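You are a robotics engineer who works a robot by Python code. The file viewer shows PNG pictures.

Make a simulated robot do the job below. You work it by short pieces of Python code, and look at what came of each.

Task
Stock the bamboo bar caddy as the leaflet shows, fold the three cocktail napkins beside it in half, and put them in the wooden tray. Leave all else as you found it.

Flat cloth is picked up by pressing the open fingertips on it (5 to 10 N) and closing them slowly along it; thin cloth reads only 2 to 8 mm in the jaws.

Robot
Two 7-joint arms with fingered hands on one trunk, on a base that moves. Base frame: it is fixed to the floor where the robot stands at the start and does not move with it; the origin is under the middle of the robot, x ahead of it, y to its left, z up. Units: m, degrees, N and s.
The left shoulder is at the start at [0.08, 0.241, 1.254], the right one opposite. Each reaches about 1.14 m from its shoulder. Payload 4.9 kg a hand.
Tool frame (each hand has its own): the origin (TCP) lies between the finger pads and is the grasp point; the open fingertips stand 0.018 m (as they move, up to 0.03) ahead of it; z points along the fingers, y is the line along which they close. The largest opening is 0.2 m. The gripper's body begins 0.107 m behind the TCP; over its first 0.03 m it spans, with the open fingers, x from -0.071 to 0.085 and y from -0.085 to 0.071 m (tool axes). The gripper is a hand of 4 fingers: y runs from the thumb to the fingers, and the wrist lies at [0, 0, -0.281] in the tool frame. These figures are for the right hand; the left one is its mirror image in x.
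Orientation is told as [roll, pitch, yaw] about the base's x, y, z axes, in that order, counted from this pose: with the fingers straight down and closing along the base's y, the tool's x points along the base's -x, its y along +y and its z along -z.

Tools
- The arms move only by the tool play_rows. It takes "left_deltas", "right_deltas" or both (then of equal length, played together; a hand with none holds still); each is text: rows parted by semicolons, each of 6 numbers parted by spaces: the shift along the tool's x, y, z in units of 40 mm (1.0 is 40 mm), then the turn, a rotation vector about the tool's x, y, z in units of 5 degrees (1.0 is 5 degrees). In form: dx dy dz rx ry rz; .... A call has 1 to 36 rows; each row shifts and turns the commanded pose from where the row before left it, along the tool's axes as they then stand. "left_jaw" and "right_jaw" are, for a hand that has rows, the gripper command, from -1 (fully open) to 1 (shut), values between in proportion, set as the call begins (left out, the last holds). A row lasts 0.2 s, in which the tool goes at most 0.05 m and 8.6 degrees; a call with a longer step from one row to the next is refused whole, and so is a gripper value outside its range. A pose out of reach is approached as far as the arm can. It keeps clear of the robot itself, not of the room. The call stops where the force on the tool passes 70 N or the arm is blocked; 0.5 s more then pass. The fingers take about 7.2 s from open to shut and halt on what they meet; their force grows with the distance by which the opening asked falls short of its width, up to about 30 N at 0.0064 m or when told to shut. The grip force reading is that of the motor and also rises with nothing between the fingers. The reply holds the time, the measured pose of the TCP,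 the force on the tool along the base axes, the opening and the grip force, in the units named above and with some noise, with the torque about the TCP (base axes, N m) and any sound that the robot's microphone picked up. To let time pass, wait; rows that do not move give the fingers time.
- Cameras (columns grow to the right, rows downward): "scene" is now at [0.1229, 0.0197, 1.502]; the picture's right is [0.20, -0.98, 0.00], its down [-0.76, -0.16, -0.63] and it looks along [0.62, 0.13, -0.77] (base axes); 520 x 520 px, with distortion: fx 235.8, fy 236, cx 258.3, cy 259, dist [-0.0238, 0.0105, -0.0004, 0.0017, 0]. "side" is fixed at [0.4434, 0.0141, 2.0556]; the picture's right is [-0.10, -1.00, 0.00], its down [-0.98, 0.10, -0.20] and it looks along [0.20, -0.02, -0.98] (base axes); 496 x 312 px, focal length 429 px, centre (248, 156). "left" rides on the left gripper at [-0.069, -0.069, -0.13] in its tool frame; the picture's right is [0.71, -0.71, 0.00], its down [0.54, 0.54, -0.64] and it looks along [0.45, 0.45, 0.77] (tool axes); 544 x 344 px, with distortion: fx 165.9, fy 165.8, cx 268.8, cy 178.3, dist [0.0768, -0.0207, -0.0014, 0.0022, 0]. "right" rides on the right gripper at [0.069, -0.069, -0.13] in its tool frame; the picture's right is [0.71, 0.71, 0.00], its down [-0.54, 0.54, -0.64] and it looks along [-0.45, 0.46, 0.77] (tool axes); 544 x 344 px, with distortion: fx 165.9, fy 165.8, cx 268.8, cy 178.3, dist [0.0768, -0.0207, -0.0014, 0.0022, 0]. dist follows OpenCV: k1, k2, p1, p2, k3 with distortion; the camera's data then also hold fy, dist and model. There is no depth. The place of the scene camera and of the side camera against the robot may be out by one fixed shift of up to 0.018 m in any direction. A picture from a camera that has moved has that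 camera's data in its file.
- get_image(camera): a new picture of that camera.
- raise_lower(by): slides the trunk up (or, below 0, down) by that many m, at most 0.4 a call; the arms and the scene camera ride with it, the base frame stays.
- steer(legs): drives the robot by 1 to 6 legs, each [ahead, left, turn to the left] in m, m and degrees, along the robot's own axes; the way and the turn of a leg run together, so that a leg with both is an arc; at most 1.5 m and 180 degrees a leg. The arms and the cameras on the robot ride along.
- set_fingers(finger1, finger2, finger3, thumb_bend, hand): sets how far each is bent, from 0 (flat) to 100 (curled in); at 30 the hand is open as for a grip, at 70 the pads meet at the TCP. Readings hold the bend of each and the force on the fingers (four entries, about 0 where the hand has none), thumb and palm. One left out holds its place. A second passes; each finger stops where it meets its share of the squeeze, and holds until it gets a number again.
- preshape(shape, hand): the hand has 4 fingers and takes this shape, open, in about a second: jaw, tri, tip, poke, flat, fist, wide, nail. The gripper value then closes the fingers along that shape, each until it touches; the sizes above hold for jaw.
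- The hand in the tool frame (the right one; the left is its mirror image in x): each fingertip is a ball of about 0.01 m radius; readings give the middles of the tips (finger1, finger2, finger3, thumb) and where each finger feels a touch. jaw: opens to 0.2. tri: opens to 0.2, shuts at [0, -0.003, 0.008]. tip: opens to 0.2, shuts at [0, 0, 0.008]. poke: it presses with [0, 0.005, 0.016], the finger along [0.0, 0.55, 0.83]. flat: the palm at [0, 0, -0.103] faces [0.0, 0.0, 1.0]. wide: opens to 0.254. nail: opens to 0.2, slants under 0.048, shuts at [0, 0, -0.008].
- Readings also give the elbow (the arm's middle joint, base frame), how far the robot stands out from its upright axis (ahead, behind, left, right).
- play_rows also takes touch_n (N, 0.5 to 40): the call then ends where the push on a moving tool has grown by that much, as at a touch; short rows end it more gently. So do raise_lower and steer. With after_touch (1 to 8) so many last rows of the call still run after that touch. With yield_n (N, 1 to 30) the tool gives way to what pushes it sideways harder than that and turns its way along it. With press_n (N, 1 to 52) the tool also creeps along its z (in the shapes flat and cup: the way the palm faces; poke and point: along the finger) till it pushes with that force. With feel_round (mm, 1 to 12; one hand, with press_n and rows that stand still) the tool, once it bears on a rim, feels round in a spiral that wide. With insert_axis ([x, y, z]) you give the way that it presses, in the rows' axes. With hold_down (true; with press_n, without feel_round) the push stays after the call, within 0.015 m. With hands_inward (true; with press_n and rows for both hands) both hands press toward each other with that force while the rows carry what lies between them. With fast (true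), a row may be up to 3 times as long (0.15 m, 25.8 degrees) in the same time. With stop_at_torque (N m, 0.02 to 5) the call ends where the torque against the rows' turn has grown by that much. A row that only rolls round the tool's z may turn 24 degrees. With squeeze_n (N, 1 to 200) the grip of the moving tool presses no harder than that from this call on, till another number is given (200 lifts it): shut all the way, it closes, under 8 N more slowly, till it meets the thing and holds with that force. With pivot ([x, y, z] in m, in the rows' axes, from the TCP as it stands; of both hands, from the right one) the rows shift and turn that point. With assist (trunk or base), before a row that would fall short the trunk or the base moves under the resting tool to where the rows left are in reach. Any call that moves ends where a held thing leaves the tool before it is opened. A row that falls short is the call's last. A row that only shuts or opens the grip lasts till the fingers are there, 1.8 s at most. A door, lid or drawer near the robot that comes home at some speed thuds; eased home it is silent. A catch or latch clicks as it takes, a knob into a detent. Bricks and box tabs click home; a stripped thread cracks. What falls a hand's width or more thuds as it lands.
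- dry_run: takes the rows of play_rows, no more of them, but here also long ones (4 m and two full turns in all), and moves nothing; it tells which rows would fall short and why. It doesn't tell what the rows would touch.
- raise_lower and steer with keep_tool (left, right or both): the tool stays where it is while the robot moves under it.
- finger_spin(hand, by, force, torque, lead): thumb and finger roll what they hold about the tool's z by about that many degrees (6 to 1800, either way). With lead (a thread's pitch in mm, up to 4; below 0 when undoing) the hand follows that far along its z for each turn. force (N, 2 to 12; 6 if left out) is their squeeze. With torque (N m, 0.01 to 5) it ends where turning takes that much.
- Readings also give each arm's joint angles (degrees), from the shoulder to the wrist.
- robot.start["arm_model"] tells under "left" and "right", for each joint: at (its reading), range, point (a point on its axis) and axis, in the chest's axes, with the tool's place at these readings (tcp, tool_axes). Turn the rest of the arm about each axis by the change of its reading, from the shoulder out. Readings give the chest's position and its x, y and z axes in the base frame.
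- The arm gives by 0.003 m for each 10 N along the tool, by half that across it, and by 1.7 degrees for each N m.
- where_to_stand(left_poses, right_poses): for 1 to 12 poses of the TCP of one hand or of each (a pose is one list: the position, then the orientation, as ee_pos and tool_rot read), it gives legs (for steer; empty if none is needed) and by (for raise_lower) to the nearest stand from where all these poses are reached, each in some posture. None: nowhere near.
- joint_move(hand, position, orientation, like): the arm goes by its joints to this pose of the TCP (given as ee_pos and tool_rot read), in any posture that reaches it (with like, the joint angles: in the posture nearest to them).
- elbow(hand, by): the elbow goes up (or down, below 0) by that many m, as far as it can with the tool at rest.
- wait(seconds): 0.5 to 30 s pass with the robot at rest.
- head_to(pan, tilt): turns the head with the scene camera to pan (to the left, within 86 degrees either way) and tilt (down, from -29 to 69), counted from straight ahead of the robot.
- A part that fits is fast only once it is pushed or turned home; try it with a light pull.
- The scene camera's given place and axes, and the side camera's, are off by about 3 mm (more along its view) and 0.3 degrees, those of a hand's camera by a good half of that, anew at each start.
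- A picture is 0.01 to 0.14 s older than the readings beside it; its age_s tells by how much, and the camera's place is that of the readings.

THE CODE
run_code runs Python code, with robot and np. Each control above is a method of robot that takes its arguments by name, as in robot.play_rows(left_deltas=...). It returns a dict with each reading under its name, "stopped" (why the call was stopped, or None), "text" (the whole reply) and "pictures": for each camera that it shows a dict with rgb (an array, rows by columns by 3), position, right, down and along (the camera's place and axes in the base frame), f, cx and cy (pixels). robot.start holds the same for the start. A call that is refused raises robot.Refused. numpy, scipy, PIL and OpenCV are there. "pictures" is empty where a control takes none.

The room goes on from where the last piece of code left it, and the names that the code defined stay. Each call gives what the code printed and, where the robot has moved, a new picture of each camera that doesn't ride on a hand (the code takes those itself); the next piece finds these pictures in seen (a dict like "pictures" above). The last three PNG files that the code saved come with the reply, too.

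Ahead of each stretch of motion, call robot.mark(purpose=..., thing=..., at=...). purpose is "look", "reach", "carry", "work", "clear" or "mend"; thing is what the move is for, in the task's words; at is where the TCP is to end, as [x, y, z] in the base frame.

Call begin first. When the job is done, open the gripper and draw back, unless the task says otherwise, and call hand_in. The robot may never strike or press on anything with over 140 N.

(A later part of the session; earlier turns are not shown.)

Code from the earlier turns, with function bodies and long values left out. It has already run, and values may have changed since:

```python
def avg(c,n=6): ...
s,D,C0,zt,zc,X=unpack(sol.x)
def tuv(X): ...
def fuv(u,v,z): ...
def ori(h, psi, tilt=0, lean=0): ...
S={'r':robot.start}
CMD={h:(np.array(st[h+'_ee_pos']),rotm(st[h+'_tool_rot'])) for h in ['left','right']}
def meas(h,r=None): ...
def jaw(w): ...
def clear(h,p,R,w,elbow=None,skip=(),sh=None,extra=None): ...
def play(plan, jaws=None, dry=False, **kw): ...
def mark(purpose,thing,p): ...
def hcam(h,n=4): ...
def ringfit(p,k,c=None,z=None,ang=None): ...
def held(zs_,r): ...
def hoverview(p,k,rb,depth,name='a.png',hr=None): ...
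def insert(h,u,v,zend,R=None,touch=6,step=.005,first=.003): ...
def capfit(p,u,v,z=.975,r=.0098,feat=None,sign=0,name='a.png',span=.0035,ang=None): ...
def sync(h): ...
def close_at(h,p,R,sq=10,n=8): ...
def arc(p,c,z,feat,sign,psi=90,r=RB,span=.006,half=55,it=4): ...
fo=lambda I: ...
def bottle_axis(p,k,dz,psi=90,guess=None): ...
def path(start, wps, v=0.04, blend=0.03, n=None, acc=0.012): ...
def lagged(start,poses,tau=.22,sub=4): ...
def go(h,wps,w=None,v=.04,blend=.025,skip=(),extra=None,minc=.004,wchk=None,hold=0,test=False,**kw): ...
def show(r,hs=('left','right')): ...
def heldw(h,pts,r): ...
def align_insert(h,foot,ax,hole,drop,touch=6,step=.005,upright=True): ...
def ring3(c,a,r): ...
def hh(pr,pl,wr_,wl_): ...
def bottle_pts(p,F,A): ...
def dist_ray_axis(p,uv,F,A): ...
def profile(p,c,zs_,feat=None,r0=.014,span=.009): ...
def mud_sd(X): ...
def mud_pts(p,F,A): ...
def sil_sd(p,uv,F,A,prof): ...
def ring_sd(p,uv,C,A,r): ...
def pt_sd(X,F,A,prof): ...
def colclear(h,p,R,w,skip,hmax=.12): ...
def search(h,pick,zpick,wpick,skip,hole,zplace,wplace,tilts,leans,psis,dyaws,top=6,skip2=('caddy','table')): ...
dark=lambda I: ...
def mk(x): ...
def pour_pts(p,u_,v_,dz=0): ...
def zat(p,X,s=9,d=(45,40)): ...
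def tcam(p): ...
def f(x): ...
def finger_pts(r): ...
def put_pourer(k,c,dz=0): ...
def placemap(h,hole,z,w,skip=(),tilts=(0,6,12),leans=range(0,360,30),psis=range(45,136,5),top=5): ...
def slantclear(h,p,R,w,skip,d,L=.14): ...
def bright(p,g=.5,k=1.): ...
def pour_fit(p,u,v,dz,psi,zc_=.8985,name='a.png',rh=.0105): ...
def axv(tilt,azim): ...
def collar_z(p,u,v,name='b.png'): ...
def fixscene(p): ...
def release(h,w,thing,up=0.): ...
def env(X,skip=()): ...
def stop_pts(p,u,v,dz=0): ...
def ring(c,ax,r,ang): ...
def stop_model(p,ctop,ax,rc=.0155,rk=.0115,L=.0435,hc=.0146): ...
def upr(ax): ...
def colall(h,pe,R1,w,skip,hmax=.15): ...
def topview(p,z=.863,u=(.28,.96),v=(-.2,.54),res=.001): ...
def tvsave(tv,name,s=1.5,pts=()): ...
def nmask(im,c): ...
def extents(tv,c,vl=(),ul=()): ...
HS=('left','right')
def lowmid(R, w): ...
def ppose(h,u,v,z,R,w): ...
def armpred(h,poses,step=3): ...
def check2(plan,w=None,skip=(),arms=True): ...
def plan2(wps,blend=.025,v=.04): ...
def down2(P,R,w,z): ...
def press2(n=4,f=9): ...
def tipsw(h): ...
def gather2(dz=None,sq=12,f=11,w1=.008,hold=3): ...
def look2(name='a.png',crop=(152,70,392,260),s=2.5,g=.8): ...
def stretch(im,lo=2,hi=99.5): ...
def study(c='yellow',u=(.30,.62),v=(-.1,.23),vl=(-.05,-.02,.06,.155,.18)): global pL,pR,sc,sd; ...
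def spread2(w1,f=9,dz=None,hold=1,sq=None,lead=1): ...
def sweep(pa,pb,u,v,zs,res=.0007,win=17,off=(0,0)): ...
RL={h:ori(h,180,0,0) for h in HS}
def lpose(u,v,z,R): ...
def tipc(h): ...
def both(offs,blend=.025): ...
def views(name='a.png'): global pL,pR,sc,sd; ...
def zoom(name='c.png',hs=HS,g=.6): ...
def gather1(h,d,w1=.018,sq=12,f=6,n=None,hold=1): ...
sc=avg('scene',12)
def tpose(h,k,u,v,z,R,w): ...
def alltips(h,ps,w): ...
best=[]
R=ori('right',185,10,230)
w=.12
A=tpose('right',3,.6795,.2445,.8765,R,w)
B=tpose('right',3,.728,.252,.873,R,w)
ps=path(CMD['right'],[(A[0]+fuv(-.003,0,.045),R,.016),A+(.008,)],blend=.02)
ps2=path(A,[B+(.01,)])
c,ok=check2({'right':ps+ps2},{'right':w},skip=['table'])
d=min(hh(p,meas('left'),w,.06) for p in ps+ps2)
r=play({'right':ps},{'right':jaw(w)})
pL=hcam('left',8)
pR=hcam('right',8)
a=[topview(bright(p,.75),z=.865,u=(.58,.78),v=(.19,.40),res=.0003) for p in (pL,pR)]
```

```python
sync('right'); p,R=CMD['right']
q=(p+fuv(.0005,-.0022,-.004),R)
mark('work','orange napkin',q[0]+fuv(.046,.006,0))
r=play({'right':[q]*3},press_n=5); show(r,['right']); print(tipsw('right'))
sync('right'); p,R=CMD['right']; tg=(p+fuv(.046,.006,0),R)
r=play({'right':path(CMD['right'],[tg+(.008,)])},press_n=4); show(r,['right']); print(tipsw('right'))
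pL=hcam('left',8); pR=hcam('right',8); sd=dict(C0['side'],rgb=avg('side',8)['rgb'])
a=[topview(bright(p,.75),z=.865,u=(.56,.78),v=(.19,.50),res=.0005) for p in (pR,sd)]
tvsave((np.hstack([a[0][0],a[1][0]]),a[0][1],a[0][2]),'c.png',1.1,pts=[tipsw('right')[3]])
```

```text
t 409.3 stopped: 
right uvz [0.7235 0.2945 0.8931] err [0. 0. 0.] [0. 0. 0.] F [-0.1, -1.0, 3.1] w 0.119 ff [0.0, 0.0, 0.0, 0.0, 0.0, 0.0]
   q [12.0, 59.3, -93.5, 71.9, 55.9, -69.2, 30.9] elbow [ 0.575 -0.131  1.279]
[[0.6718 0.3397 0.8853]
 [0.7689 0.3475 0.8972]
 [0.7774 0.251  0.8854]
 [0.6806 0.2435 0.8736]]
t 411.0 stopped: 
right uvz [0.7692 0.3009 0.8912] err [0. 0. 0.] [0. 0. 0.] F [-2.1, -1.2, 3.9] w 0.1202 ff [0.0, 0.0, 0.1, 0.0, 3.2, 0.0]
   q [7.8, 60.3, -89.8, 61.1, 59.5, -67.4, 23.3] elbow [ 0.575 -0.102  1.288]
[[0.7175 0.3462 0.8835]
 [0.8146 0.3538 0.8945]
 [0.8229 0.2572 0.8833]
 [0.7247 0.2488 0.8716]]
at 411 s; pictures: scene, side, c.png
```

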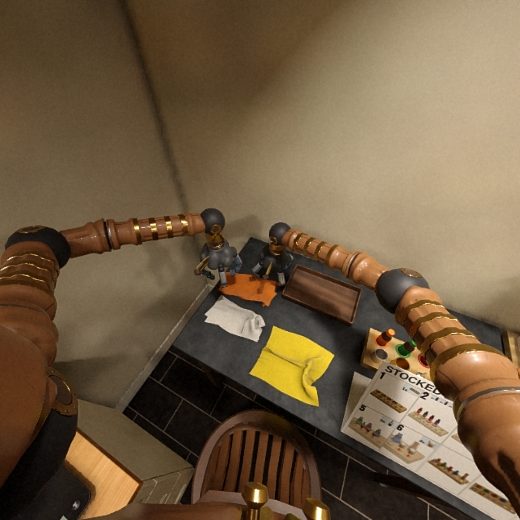

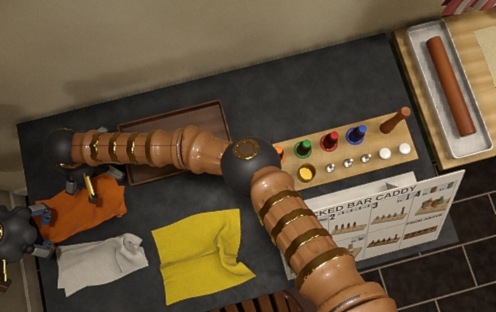

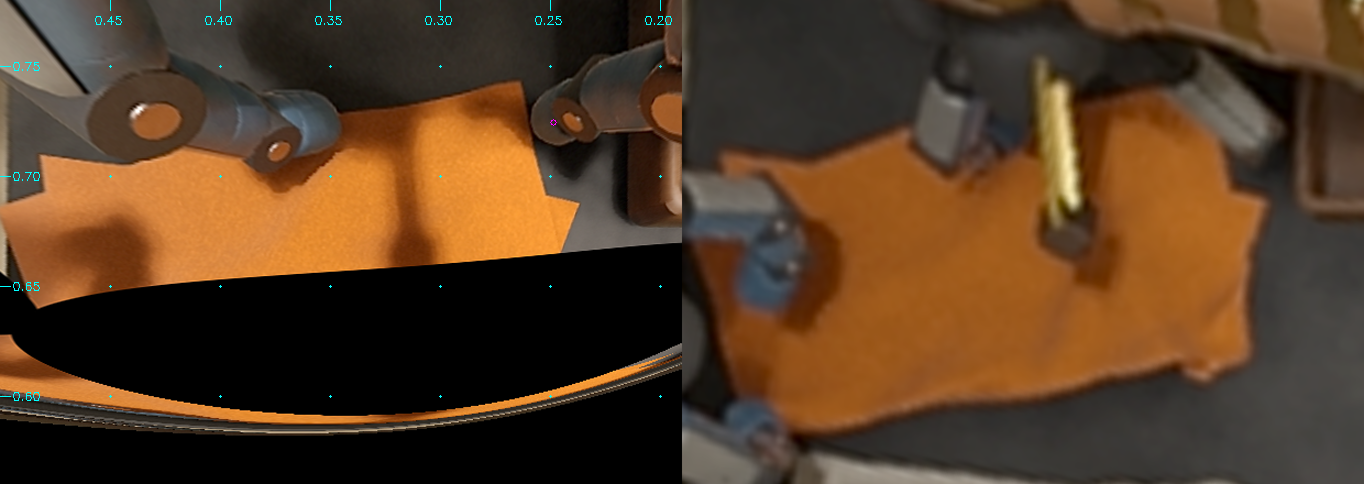

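```python
sync('right'); p,R=CMD['right']; w=.12
A=tpose('right',3,.6765,.2455,.872,R,w)
ps=path(CMD['right'],[(p+[0,0,.014],R,.01),(A[0]+[0,0,.016],R,.018),A+(.008,)],blend=.008)
mark('mend','orange napkin',A[0])
r=play({'right':ps}); show(r,['right']); print(tipsw('right'))
sync('right'); r=play({'right':[CMD['right']]*4},press_n=8); show(r,['right']); print(tipsw('right'))
```

```text
t 412.8 stopped: 
right uvz [0.7205 0.2967 0.8918] err [ 0.1 -0.4  0.6] [-0.4  0.3 -0.5] F [-0.5, -0.5, 8.2] w 0.119 ff [0.0, 0.0, 0.0, 0.0, 0.0, 0.0]
   q [11.8, 58.5, -92.5, 71.7, 55.5, -69.7, 30.0] elbow [ 0.573 -0.129  1.274]
[[0.6684 0.3416 0.8843]
 [0.7654 0.35   0.8956]
 [0.7746 0.2536 0.8837]
 [0.6779 0.2463 0.8724]]
t 413.7 stopped: 
right uvz [0.7205 0.2967 0.892 ] err [0. 0. 0.] [0. 0. 0.] F [-0.5, -0.5, 8.4] w 0.1188 ff [0.0, 0.0, 0.0, 0.0, 0.1, 0.0]
   q [11.6, 58.6, -92.4, 71.5, 55.7, -69.9, 29.9] elbow [ 0.573 -0.128  1.274]
[[0.6684 0.3416 0.8845]
 [0.7655 0.35   0.8956]
 [0.7745 0.2536 0.8839]
 [0.6779 0.2462 0.8728]]
at 414 s; pictures: scene, side
```

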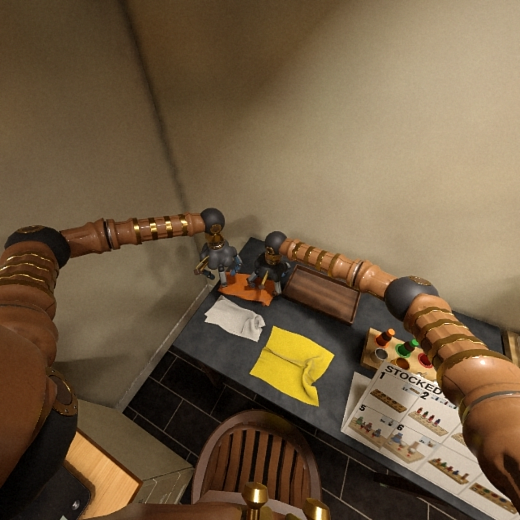

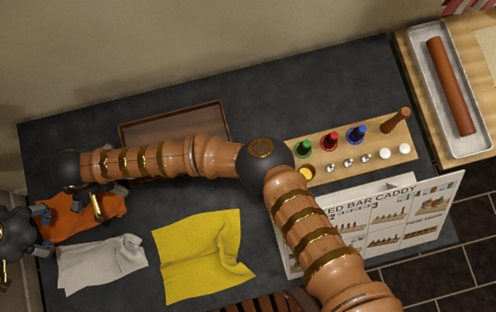

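```python
sync('right'); p,R=CMD['right']; tg=(p+fuv(.022,.001,0),R)
mark('work','orange napkin',tg[0])
r=play({'right':path(CMD['right'],[tg+(.006,)])},press_n=7); show(r,['right']); print(tipsw('right'))
def look2(u,v,cams=('right','side'),res=.0005,z=.865,name='c.png',s=1.1,pts=(),n=8):
    global pL,pR,sc,sd
    P=[]
    for c in cams:
        if c in HS: p=hcam(c,n)
        elif c=='side': p=dict(C0['side'],rgb=avg('side',n)['rgb'])
        else: p=avg('scene',n); p['position']=np.array(p['position'])+fuv(.004,-.004,0)
        P.append(p)
    a=[topview(bright(p,.8),z=z,u=u,v=v,res=res) for p in P]
    ims=[x[0] for x in a]
    im=np.hstack(ims) if len(ims)<=2 else np.vstack([np.hstack(ims[:2]),np.hstack(ims[2:4])])
    tvsave((im,a[0][1],a[0][2]),name,s,pts=pts); return dict(zip(cams,P))
_=look2((.56,.78),(.19,.50),pts=[tipsw('right')[3]])
```

```text
t 414.9 stopped: 
right uvz [0.7418 0.2972 0.892 ] err [0. 0. 0.] [0. 0. 0.] F [-3.3, -1.2, 3.7] w 0.1208 ff [0.1, 0.0, 0.0, 0.1, 0.0, 0.0]
   q [10.4, 59.1, -90.8, 67.4, 57.1, -69.1, 26.8] elbow [ 0.574 -0.12   1.278]
[[0.6899 0.3422 0.8846]
 [0.787  0.3503 0.8954]
 [0.7957 0.2538 0.8838]
 [0.6973 0.2449 0.8727]]
at 415 s; pictures: scene, side, c.png
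```

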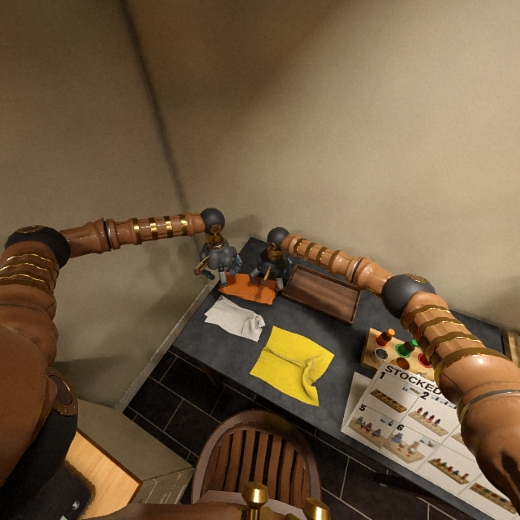

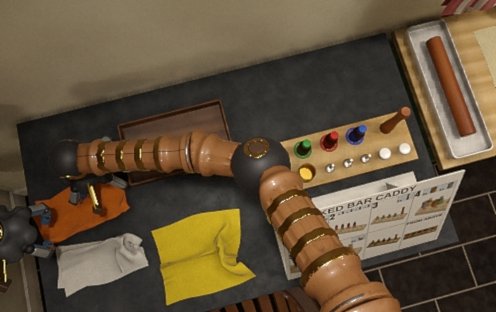

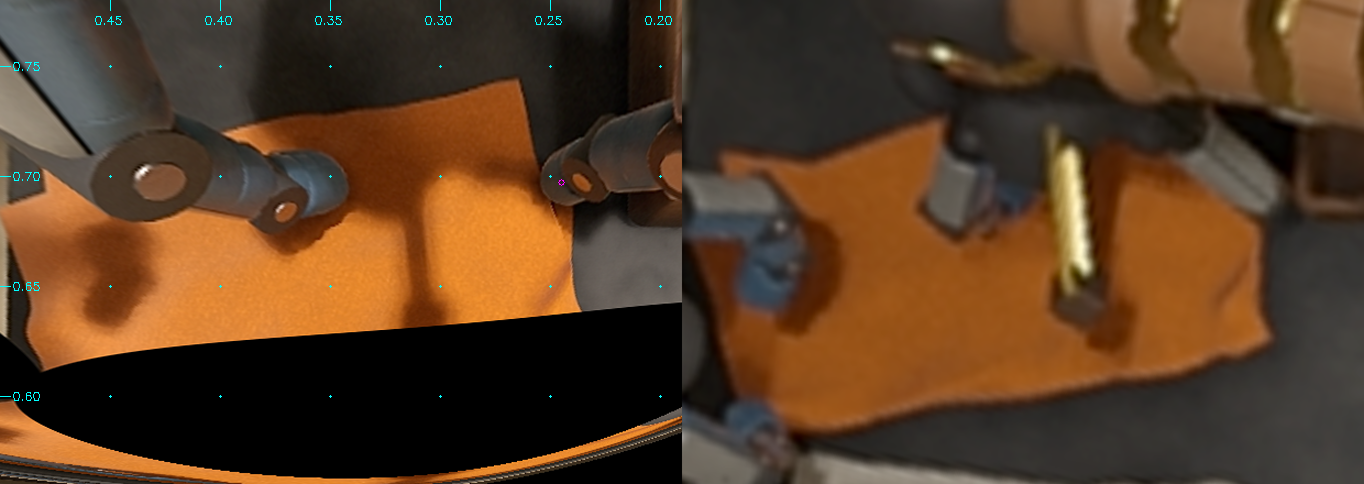

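```python
sync('right'); p,R=CMD['right']; tg=(p+fuv(.028,.004,0),R)
mark('work','orange napkin',tg[0])
r=play({'right':path((p-[0,0,.0008],R),[(tg[0]-[0,0,.0008],R,.006)])},press_n=7); show(r,['right']); print(tipsw('right'))
_=look2((.56,.78),(.19,.50),pts=[tipsw('right')[3]])
```

```text
t 416.5 stopped: 
right uvz [0.7707 0.3017 0.8917] err [0. 0. 0.] [0. 0. 0.] F [-3.1, 0.0, 4.4] w 0.1182 ff [0.0, 0.0, 0.0, 0.1, 0.0, 0.0]
   q [7.8, 59.7, -88.6, 60.9, 59.0, -67.7, 22.2] elbow [ 0.574 -0.103  1.284]
[[0.7188 0.3467 0.8843]
 [0.8159 0.3548 0.8953]
 [0.8246 0.2583 0.8835]
 [0.7279 0.2515 0.8725]]
at 416 s; pictures: scene, side, c.png
```

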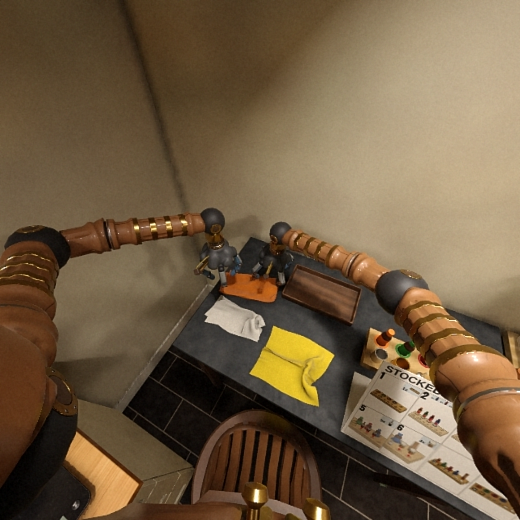

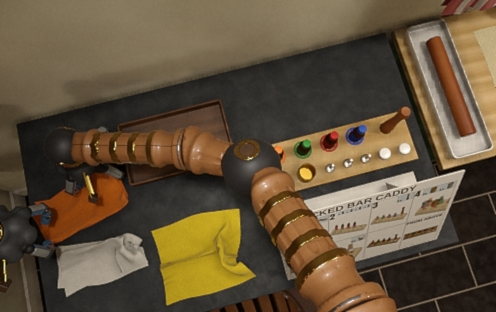

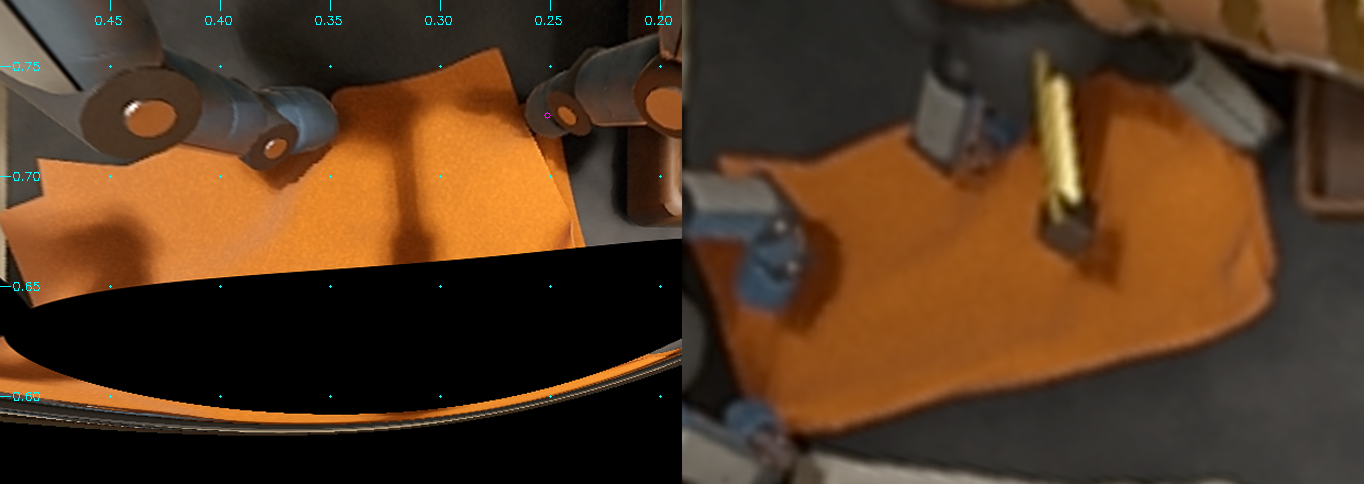

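```python
for h in HS: sync(h)
P0={h:CMD[h] for h in HS}
TG={'left':lpose(.451,.165,.925,RL['left']),'right':lpose(.45,-.01,.95,RL['right'])}
wr=[(P0['right'][0]+fuv(0,0,.055),P0['right'][1],.02),(fuv(.68,.22,.985),RL['right'],.04),(fuv(.50,.015,.985),RL['right'],.04),TG['right']+(.025,)]
pr=path(P0['right'],wr,blend=.035); n=len(pr)
pl_=[P0['left']]*4+path(P0['left'],[(fuv(.48,.25,.975),RL['left'],.04),TG['left']+(.025,)],blend=.04,n=n-4)
PL={'left':pl_,'right':pr}
c,ok=check2(PL,{'left':.066,'right':.06},skip=['table']); assert ok and c>.008
mark('reach','yellow napkin',TG['left'][0])
r=play(PL,{'left':jaw(.066),'right':jaw(.06)}); show(r)
a=study(u=(.31,.60),v=(-.1,.23))
_=look2((.32,.58),(-.09,.22),cams=('left','right'),res=.0005)
```

```text
left 17 rows [('tray', 149), ('card', 229), ('easel', 258), ('caddy', 261)] (array([  40.,   57., -116.,  122.,   49.,  -88.,   30.]), array([0.311, 0.554, 1.252]), [('tray', 158), ('lwall', 190), ('card', 229)])
right 17 rows [('tray', 16), ('card', 54), ('wall', 114), ('easel', 117)] (array([  57.,   61., -124.,  134.,   47.,  -89.,   57.]), array([ 0.503, -0.42 ,  1.273]), [('tray', 38), ('card', 54), ('easel', 123)])
hand-hand 38
every row is in reach
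OFF right [ 0.0013 -0.0011 -0.006 ]
t 421.0 stopped: 
left uvz [0.4515 0.1645 0.9325] err [ 0.6 -0.5 -0.5] [ 0.1  0.1 -0.1] F [-1.1, 0.4, 1.0] w 0.065 ff [0.0, 0.0, 0.0, 0.1, 0.1, 0.0]
   q [39.7, 58.1, -116.2, 121.8, 49.4, -87.7, 30.6] elbow [0.314 0.554 1.258]
right uvz [ 0.4511 -0.0113  0.952 ] err [0. 0. 0.] [0. 0. 0.] F [0.3, -0.3, 2.7] w 0.06 ff [0.1, 0.0, 0.0, 0.0, 0.0, 0.0]
   q [59.2, 58.8, -124.5, 134.1, 44.1, -90.5, 54.3] elbow [ 0.485 -0.426  1.258]
at 421 s; pictures: scene, side, a.png, b.png, c.png
```

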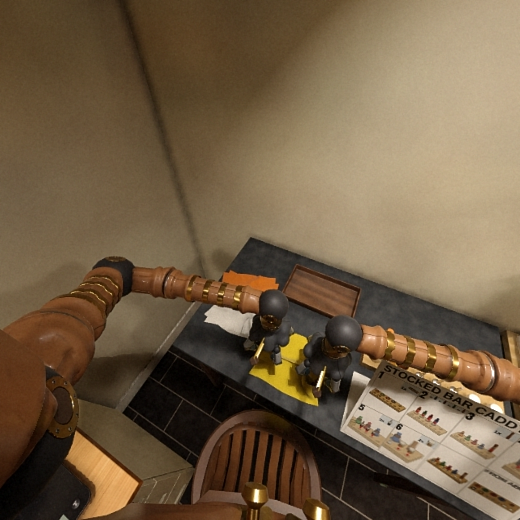

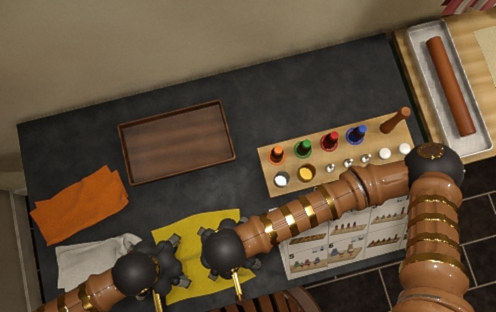

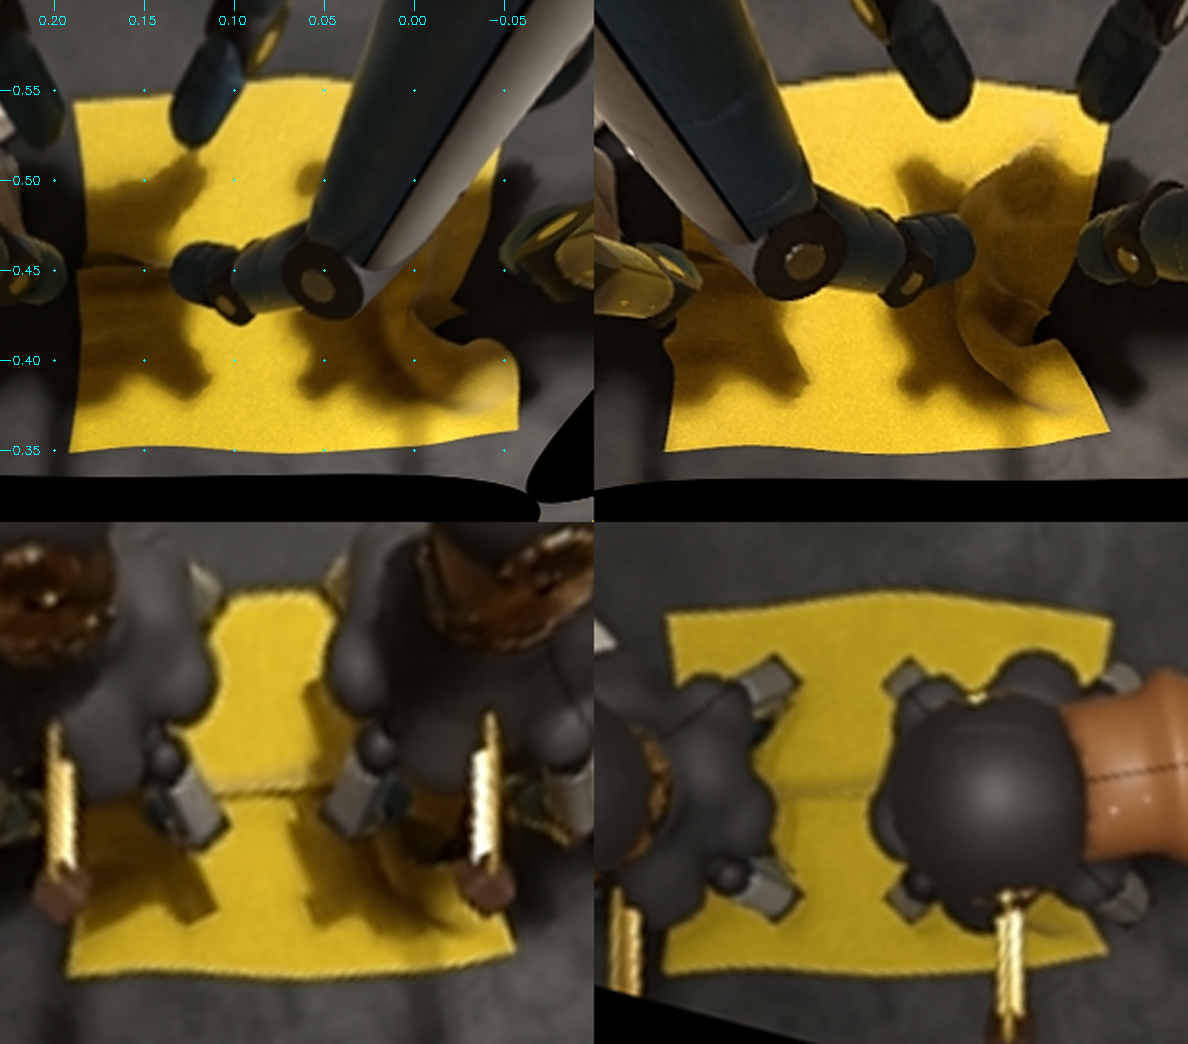

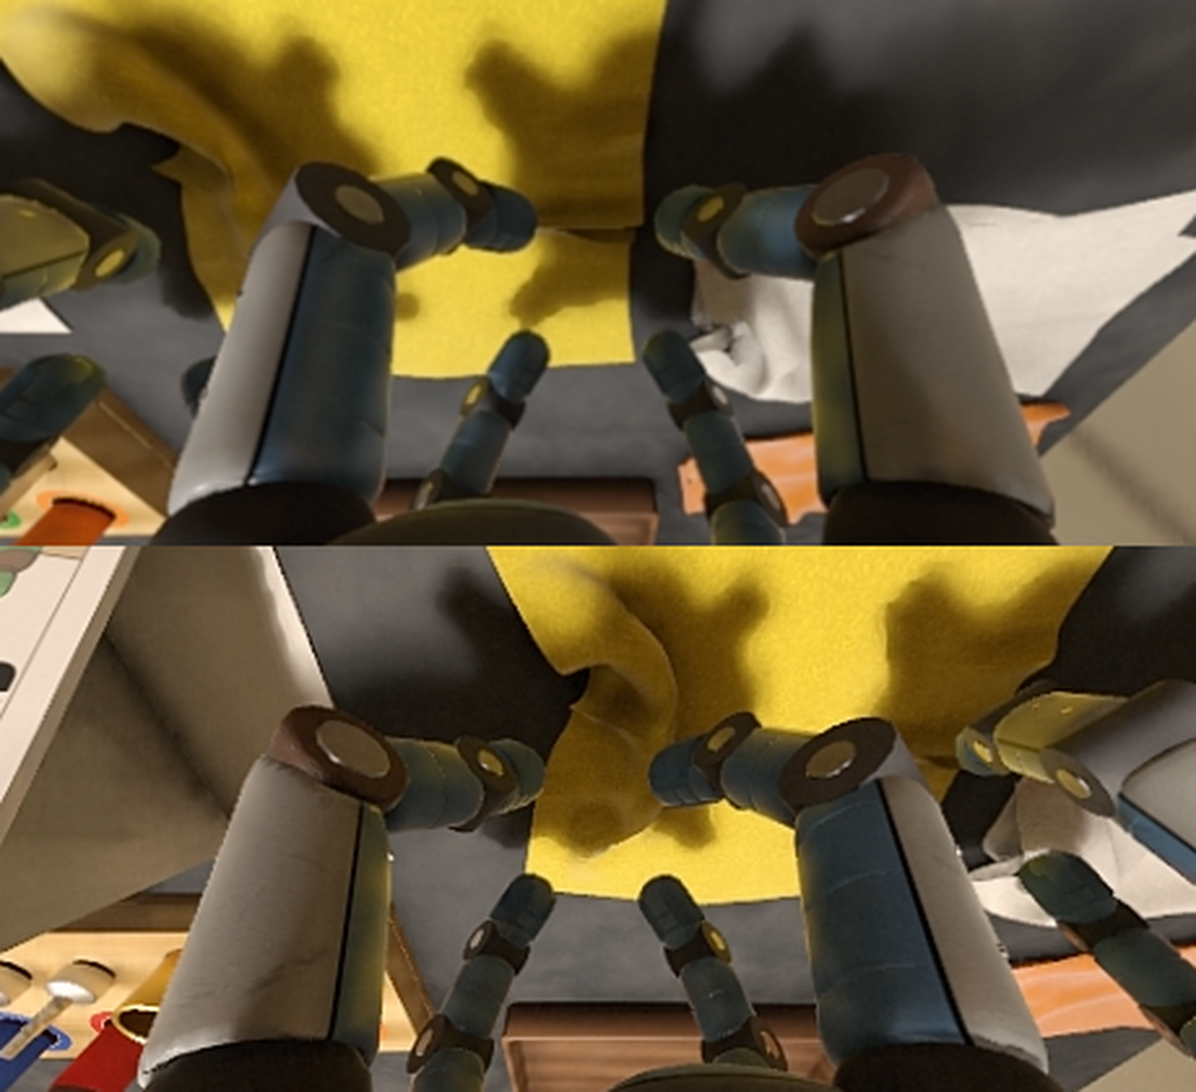

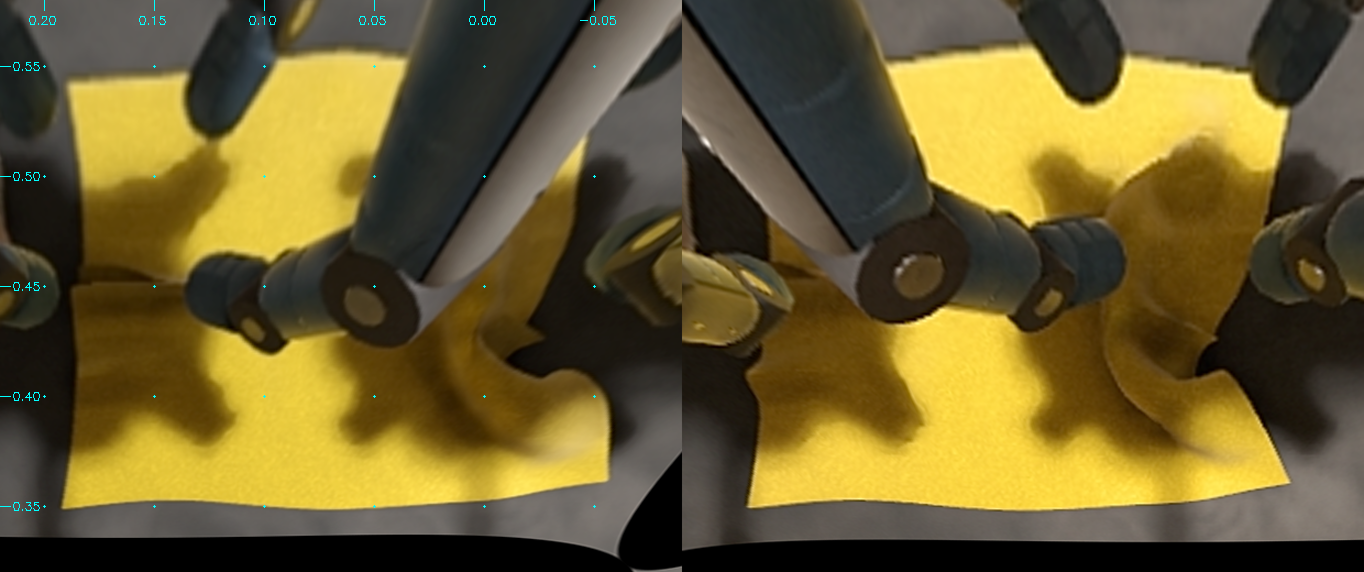

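```python
sync('left'); w=.072
tg=lpose(.4455,.1445,.8745,RL['left']); print(alltips('left',tg,w))
ps=path(CMD['left'],[(tg[0]+[0,0,.018],RL['left'],.016),tg+(.009,)],blend=.012)
c,ok=check2({'left':ps},{'left':w},skip=['table']); d=min(hh(meas('right'),p,.06,w) for p in ps); print(d); assert ok and d>.008
mark('reach','yellow napkin',tg[0])
r=play({'left':ps},{'left':jaw(w)}); sync('left'); r=play({'left':[CMD['left']]*3},press_n=9); show(r,['left']); print(tipsw('left'))
r=gather1('left',fuv(0,0,-.003),w1=.016,sq=10,f=9,hold=1); show(r,['left']); print(tipsw('left'))
a=study(u=(.31,.60),v=(-.1,.23))
```

```text
[[0.413  0.112  0.8745]
 [0.478  0.112  0.8745]
 [0.478  0.177  0.8745]
 [0.413  0.177  0.8745]]
left 5 rows [('tray', 167), ('card', 210), ('easel', 221), ('caddy', 230)] (array([  38.,   55., -119.,  116.,   46.,  -84.,   30.]), array([0.312, 0.53 , 1.236]), [('tray', 172), ('card', 209), ('easel', 225)])
every row is in reach
0.029161603064583295
t 423.2 stopped: 
left uvz [0.4455 0.1452 0.8793] err [0. 0. 0.] [0. 0. 0.] F [1.3, 1.9, 11.6] w 0.0722 ff [0.0, 0.0, 2.6, 0.1, 0.0, 0.0]
   q [37.8, 54.7, -119.1, 116.9, 45.4, -84.7, 30.7] elbow [0.311 0.533 1.228]
[[0.4132 0.113  0.8713]
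 [0.4774 0.1134 0.8716]
 [0.4781 0.1784 0.8715]
 [0.4128 0.1779 0.8717]]
t 427.9 stopped: 
left uvz [0.4452 0.1455 0.8766] err [0. 0. 0.] [0. 0. 0.] F [-3.1, 2.7, 10.9] w 0.03 ff [0.1, 0.0, 0.1, 0.0, 0.0, 0.1]
   q [37.6, 54.5, -119.1, 116.4, 45.5, -84.9, 30.6] elbow [0.312 0.531 1.227]
[[0.432  0.1333 0.8722]
 [0.4444 0.141  0.873 ]
 [0.45   0.1543 0.8731]
 [0.4268 0.1642 0.8719]]
at 428 s; pictures: scene, side, a.png, b.png
```

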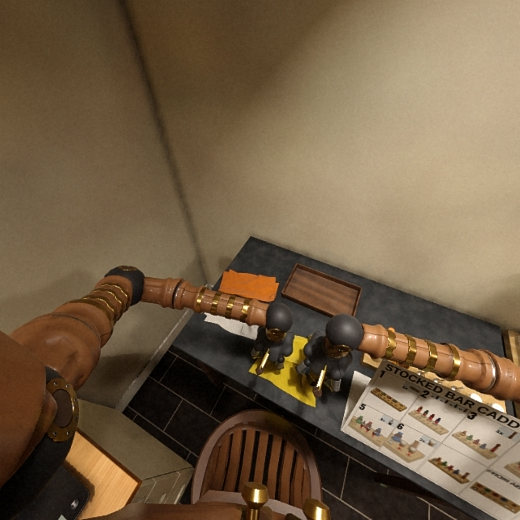

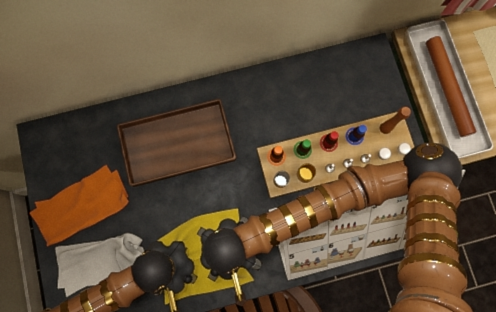

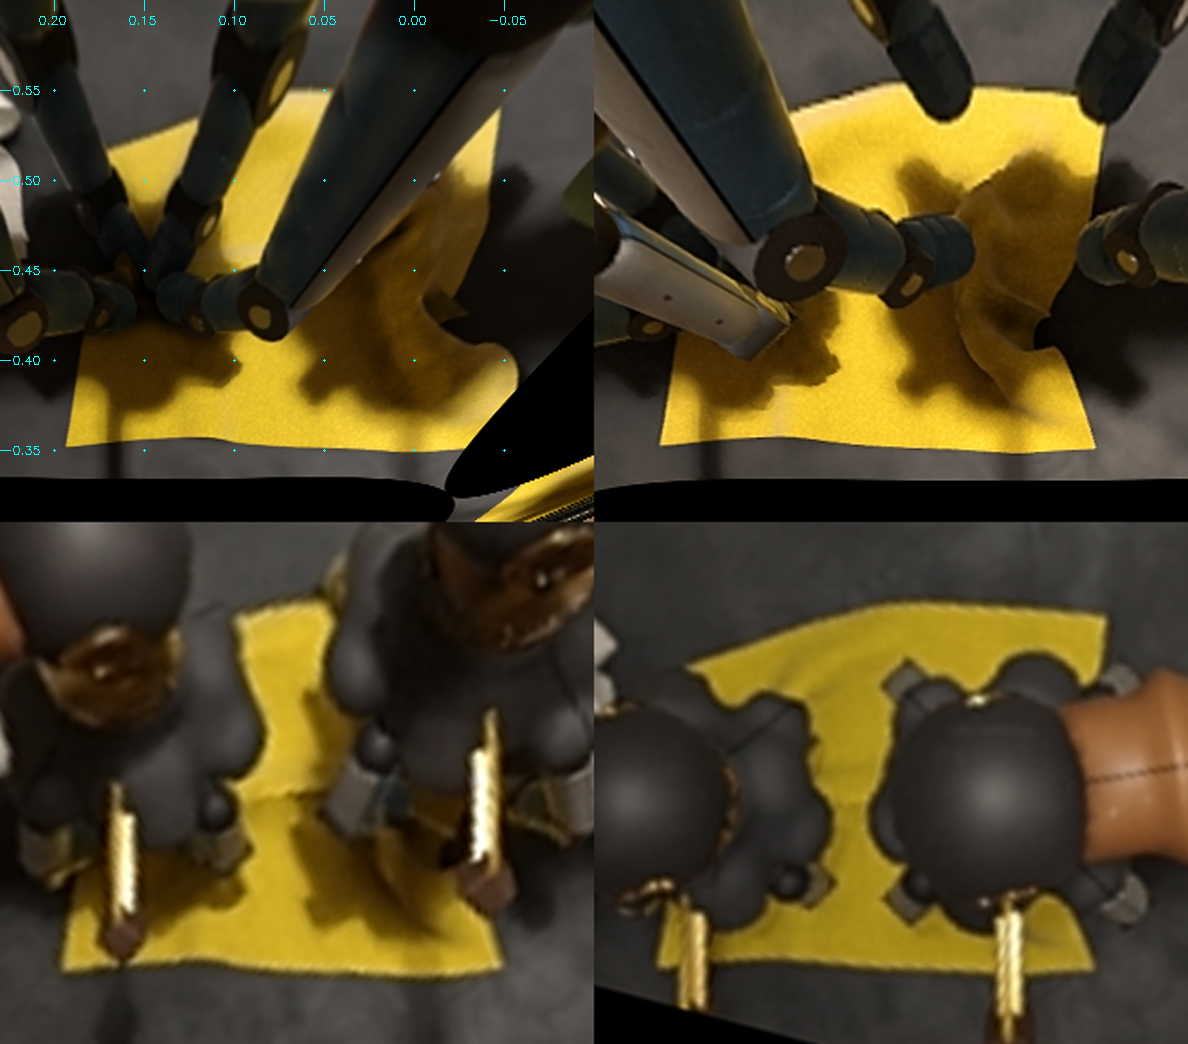

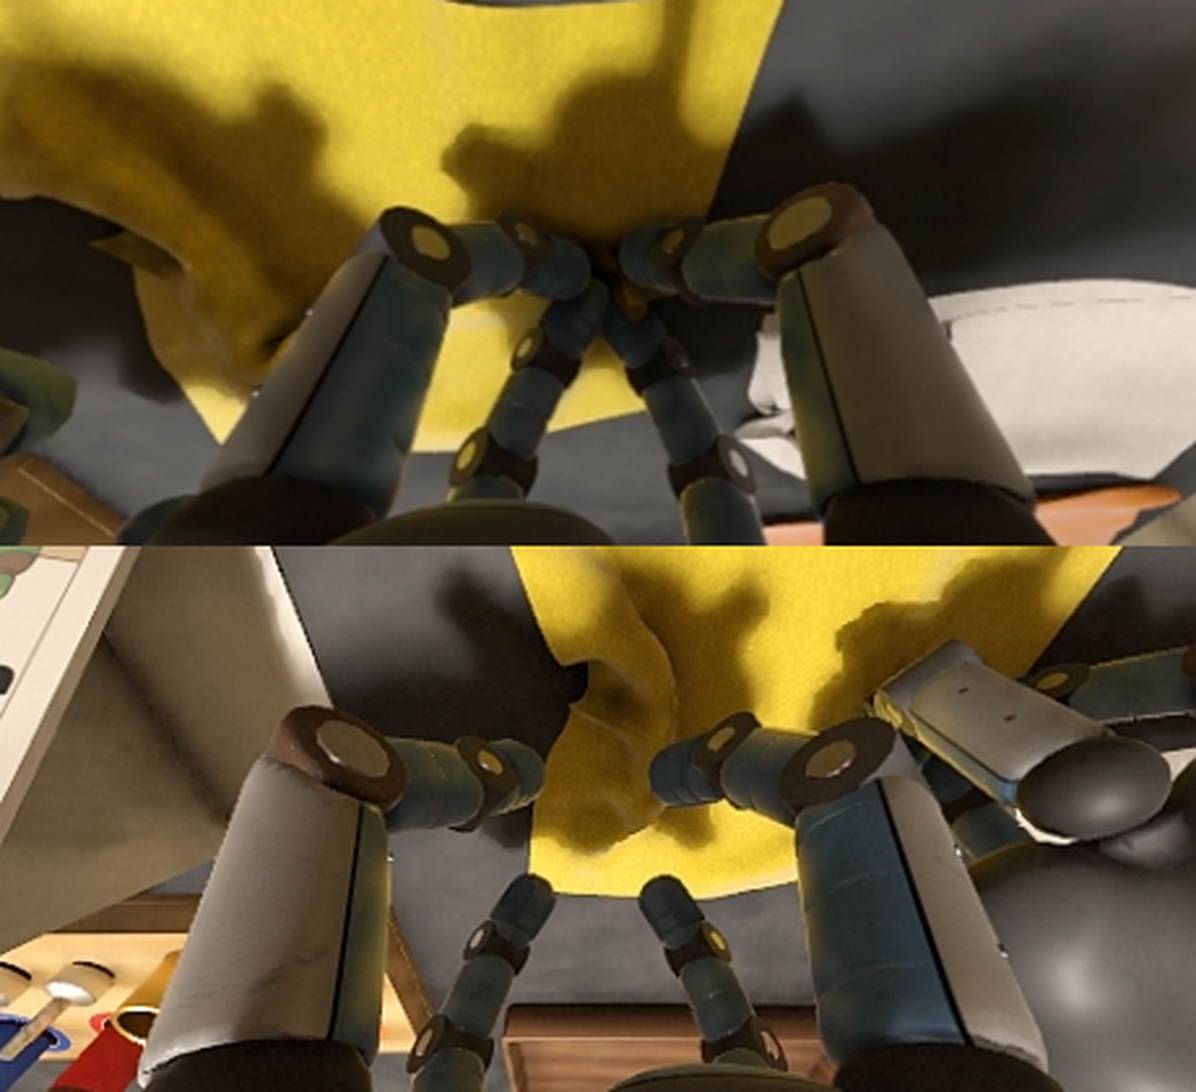

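```python
sync('left'); r=play({'left':[CMD['left']]*5},{'left':1.},press_n=5,squeeze_n=12); show(r,['left']); t=tipsw('left'); print(t)
print([round(float(np.linalg.norm(t[i]-t[j]))*1e3,1) for i,j in ((0,1),(1,2),(2,3),(3,0),(0,2),(1,3))])
a=study(u=(.31,.60),v=(-.1,.23))
```

```text
t 429.3 stopped: 
left uvz [0.4458 0.1454 0.8772] err [0. 0. 0.] [0. 0. 0.] F [-0.6, 0.0, 5.6] w 0.0276 ff [0.1, 0.0, 0.0, 0.0, 0.0, 0.0]
   q [37.9, 54.5, -119.2, 116.7, 45.3, -84.6, 30.5] elbow [0.31  0.532 1.227]
[[0.4326 0.1332 0.8728]
 [0.444  0.1411 0.8732]
 [0.4495 0.1533 0.8722]
 [0.4294 0.1622 0.8726]]
[13.9, 13.4, 22.1, 29.2, 26.3, 25.7]
at 429 s; pictures: scene, side, a.png, b.png
```

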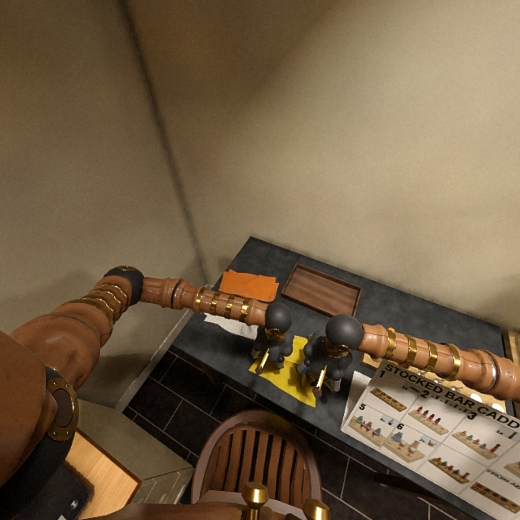

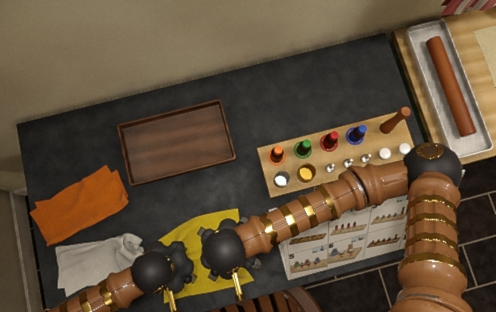

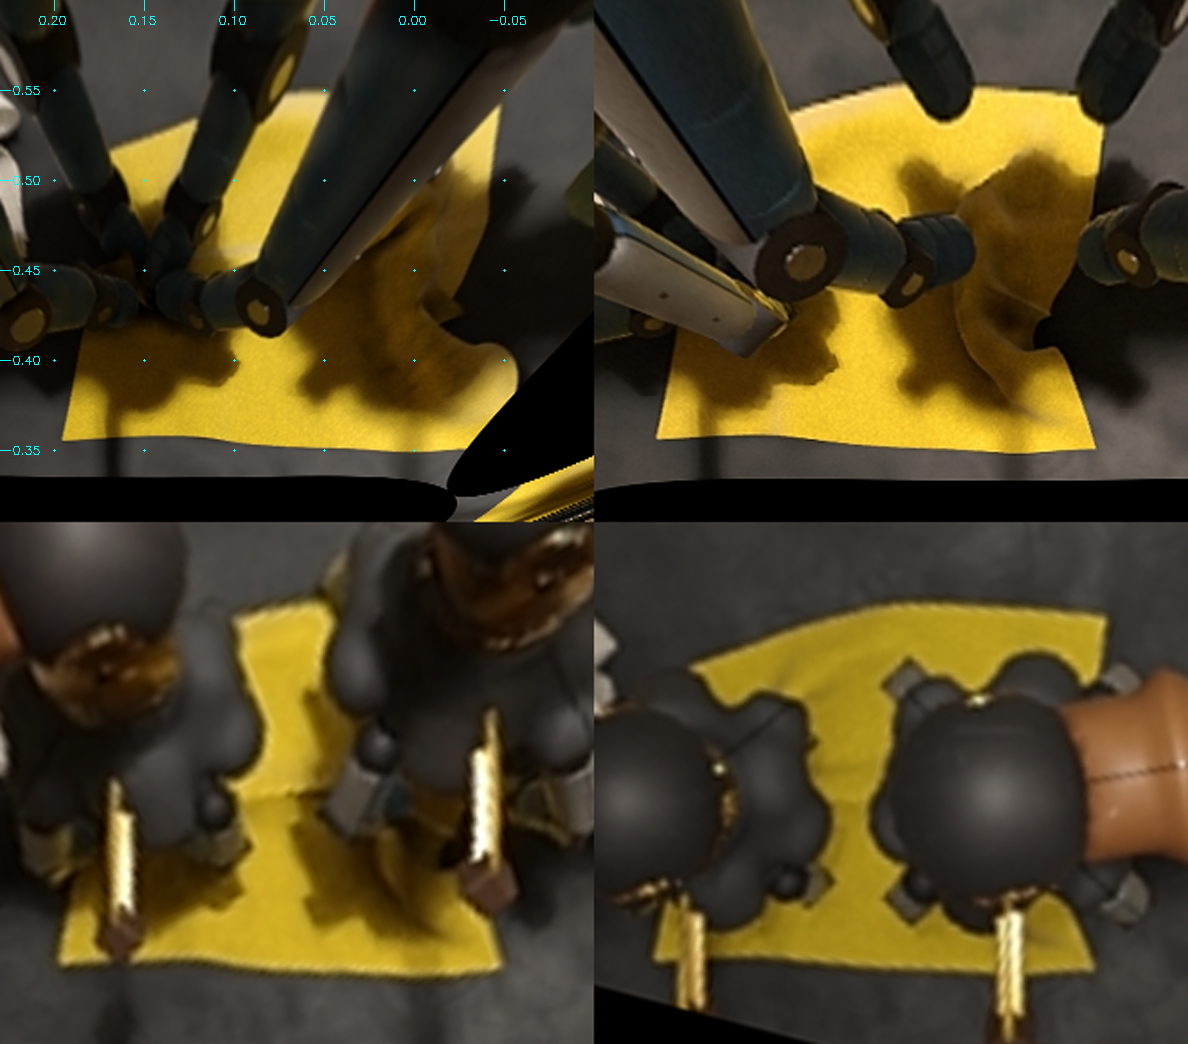

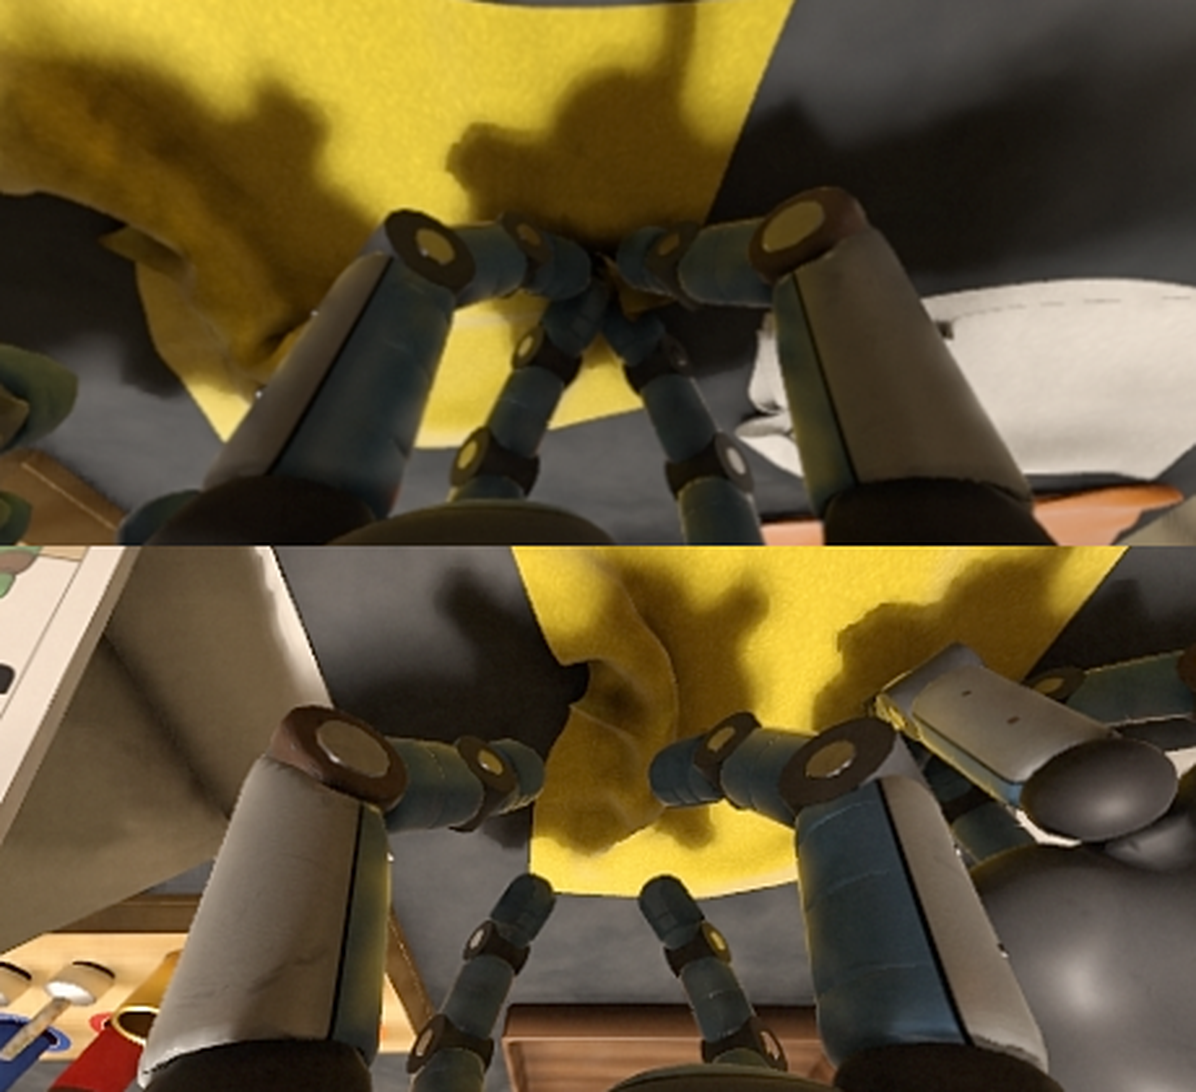

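```python
show(S['r'])
assert abs(tuv(meas('left')[0])[2]-.8772)<.002
sync('left'); p,R=CMD['left']; tg=(p+fuv(.004,0,.035),R); ps=path(CMD['left'],[tg+(.009,)])
c,ok=check2({'left':ps},skip=['table']); assert ok
mark('work','yellow napkin',tg[0])
r=play({'left':ps}); show(r,['left']); t=tipsw('left'); print(t)
print([round(float(np.linalg.norm(t[i]-t[j]))*1e3,1) for i,j in ((0,1),(1,2),(2,3),(3,0),(0,2),(1,3))])
a=study(u=(.31,.60),v=(-.1,.23))
```

```text
t 429.3 stopped: 
left uvz [0.4458 0.1454 0.8772] err [0. 0. 0.] [0. 0. 0.] F [-0.6, 0.0, 5.6] w 0.0276 ff [0.1, 0.0, 0.0, 0.0, 0.0, 0.0]
   q [37.9, 54.5, -119.2, 116.7, 45.3, -84.6, 30.5] elbow [0.31  0.532 1.227]
right uvz [ 0.4507 -0.0113  0.9516] err [-0.4 -0.1 -0.4] [0. 0. 0.] F [-0.5, -0.3, 1.6] w 0.06 ff [0.1, 0.1, 0.0, 0.0, 0.0, 0.0]
   q [59.1, 58.9, -123.8, 134.7, 44.7, -91.1, 54.5] elbow [ 0.485 -0.426  1.253]
left 4 rows [('tray', 174), ('card', 210), ('easel', 228), ('caddy', 240)] (array([  38.,   56., -116.,  119.,   48.,  -87.,   31.]), array([0.318, 0.536, 1.24 ]), [('tray', 171), ('card', 210), ('easel', 227)])
every row is in reach
t 430.6 stopped: 
left uvz [0.449  0.1454 0.9105] err [-0.7 -0.1 -1.7] [ 0.1 -0.  -0. ] F [1.2, 0.3, 0.3] w 0.025 ff [0.0, 0.0, 0.0, 0.0, 0.0, 0.0]
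   q [37.7, 55.8, -116.4, 119.9, 47.6, -87.8, 31.3] elbow [0.317 0.537 1.237]
[[0.435  0.1339 0.9062]
 [0.4488 0.1414 0.9058]
 [0.4538 0.1541 0.9043]
 [0.4346 0.1599 0.9058]]
[15.8, 13.7, 20.1, 26.0, 27.7, 23.3]
at 431 s; pictures: scene, side, a.png, b.png
```

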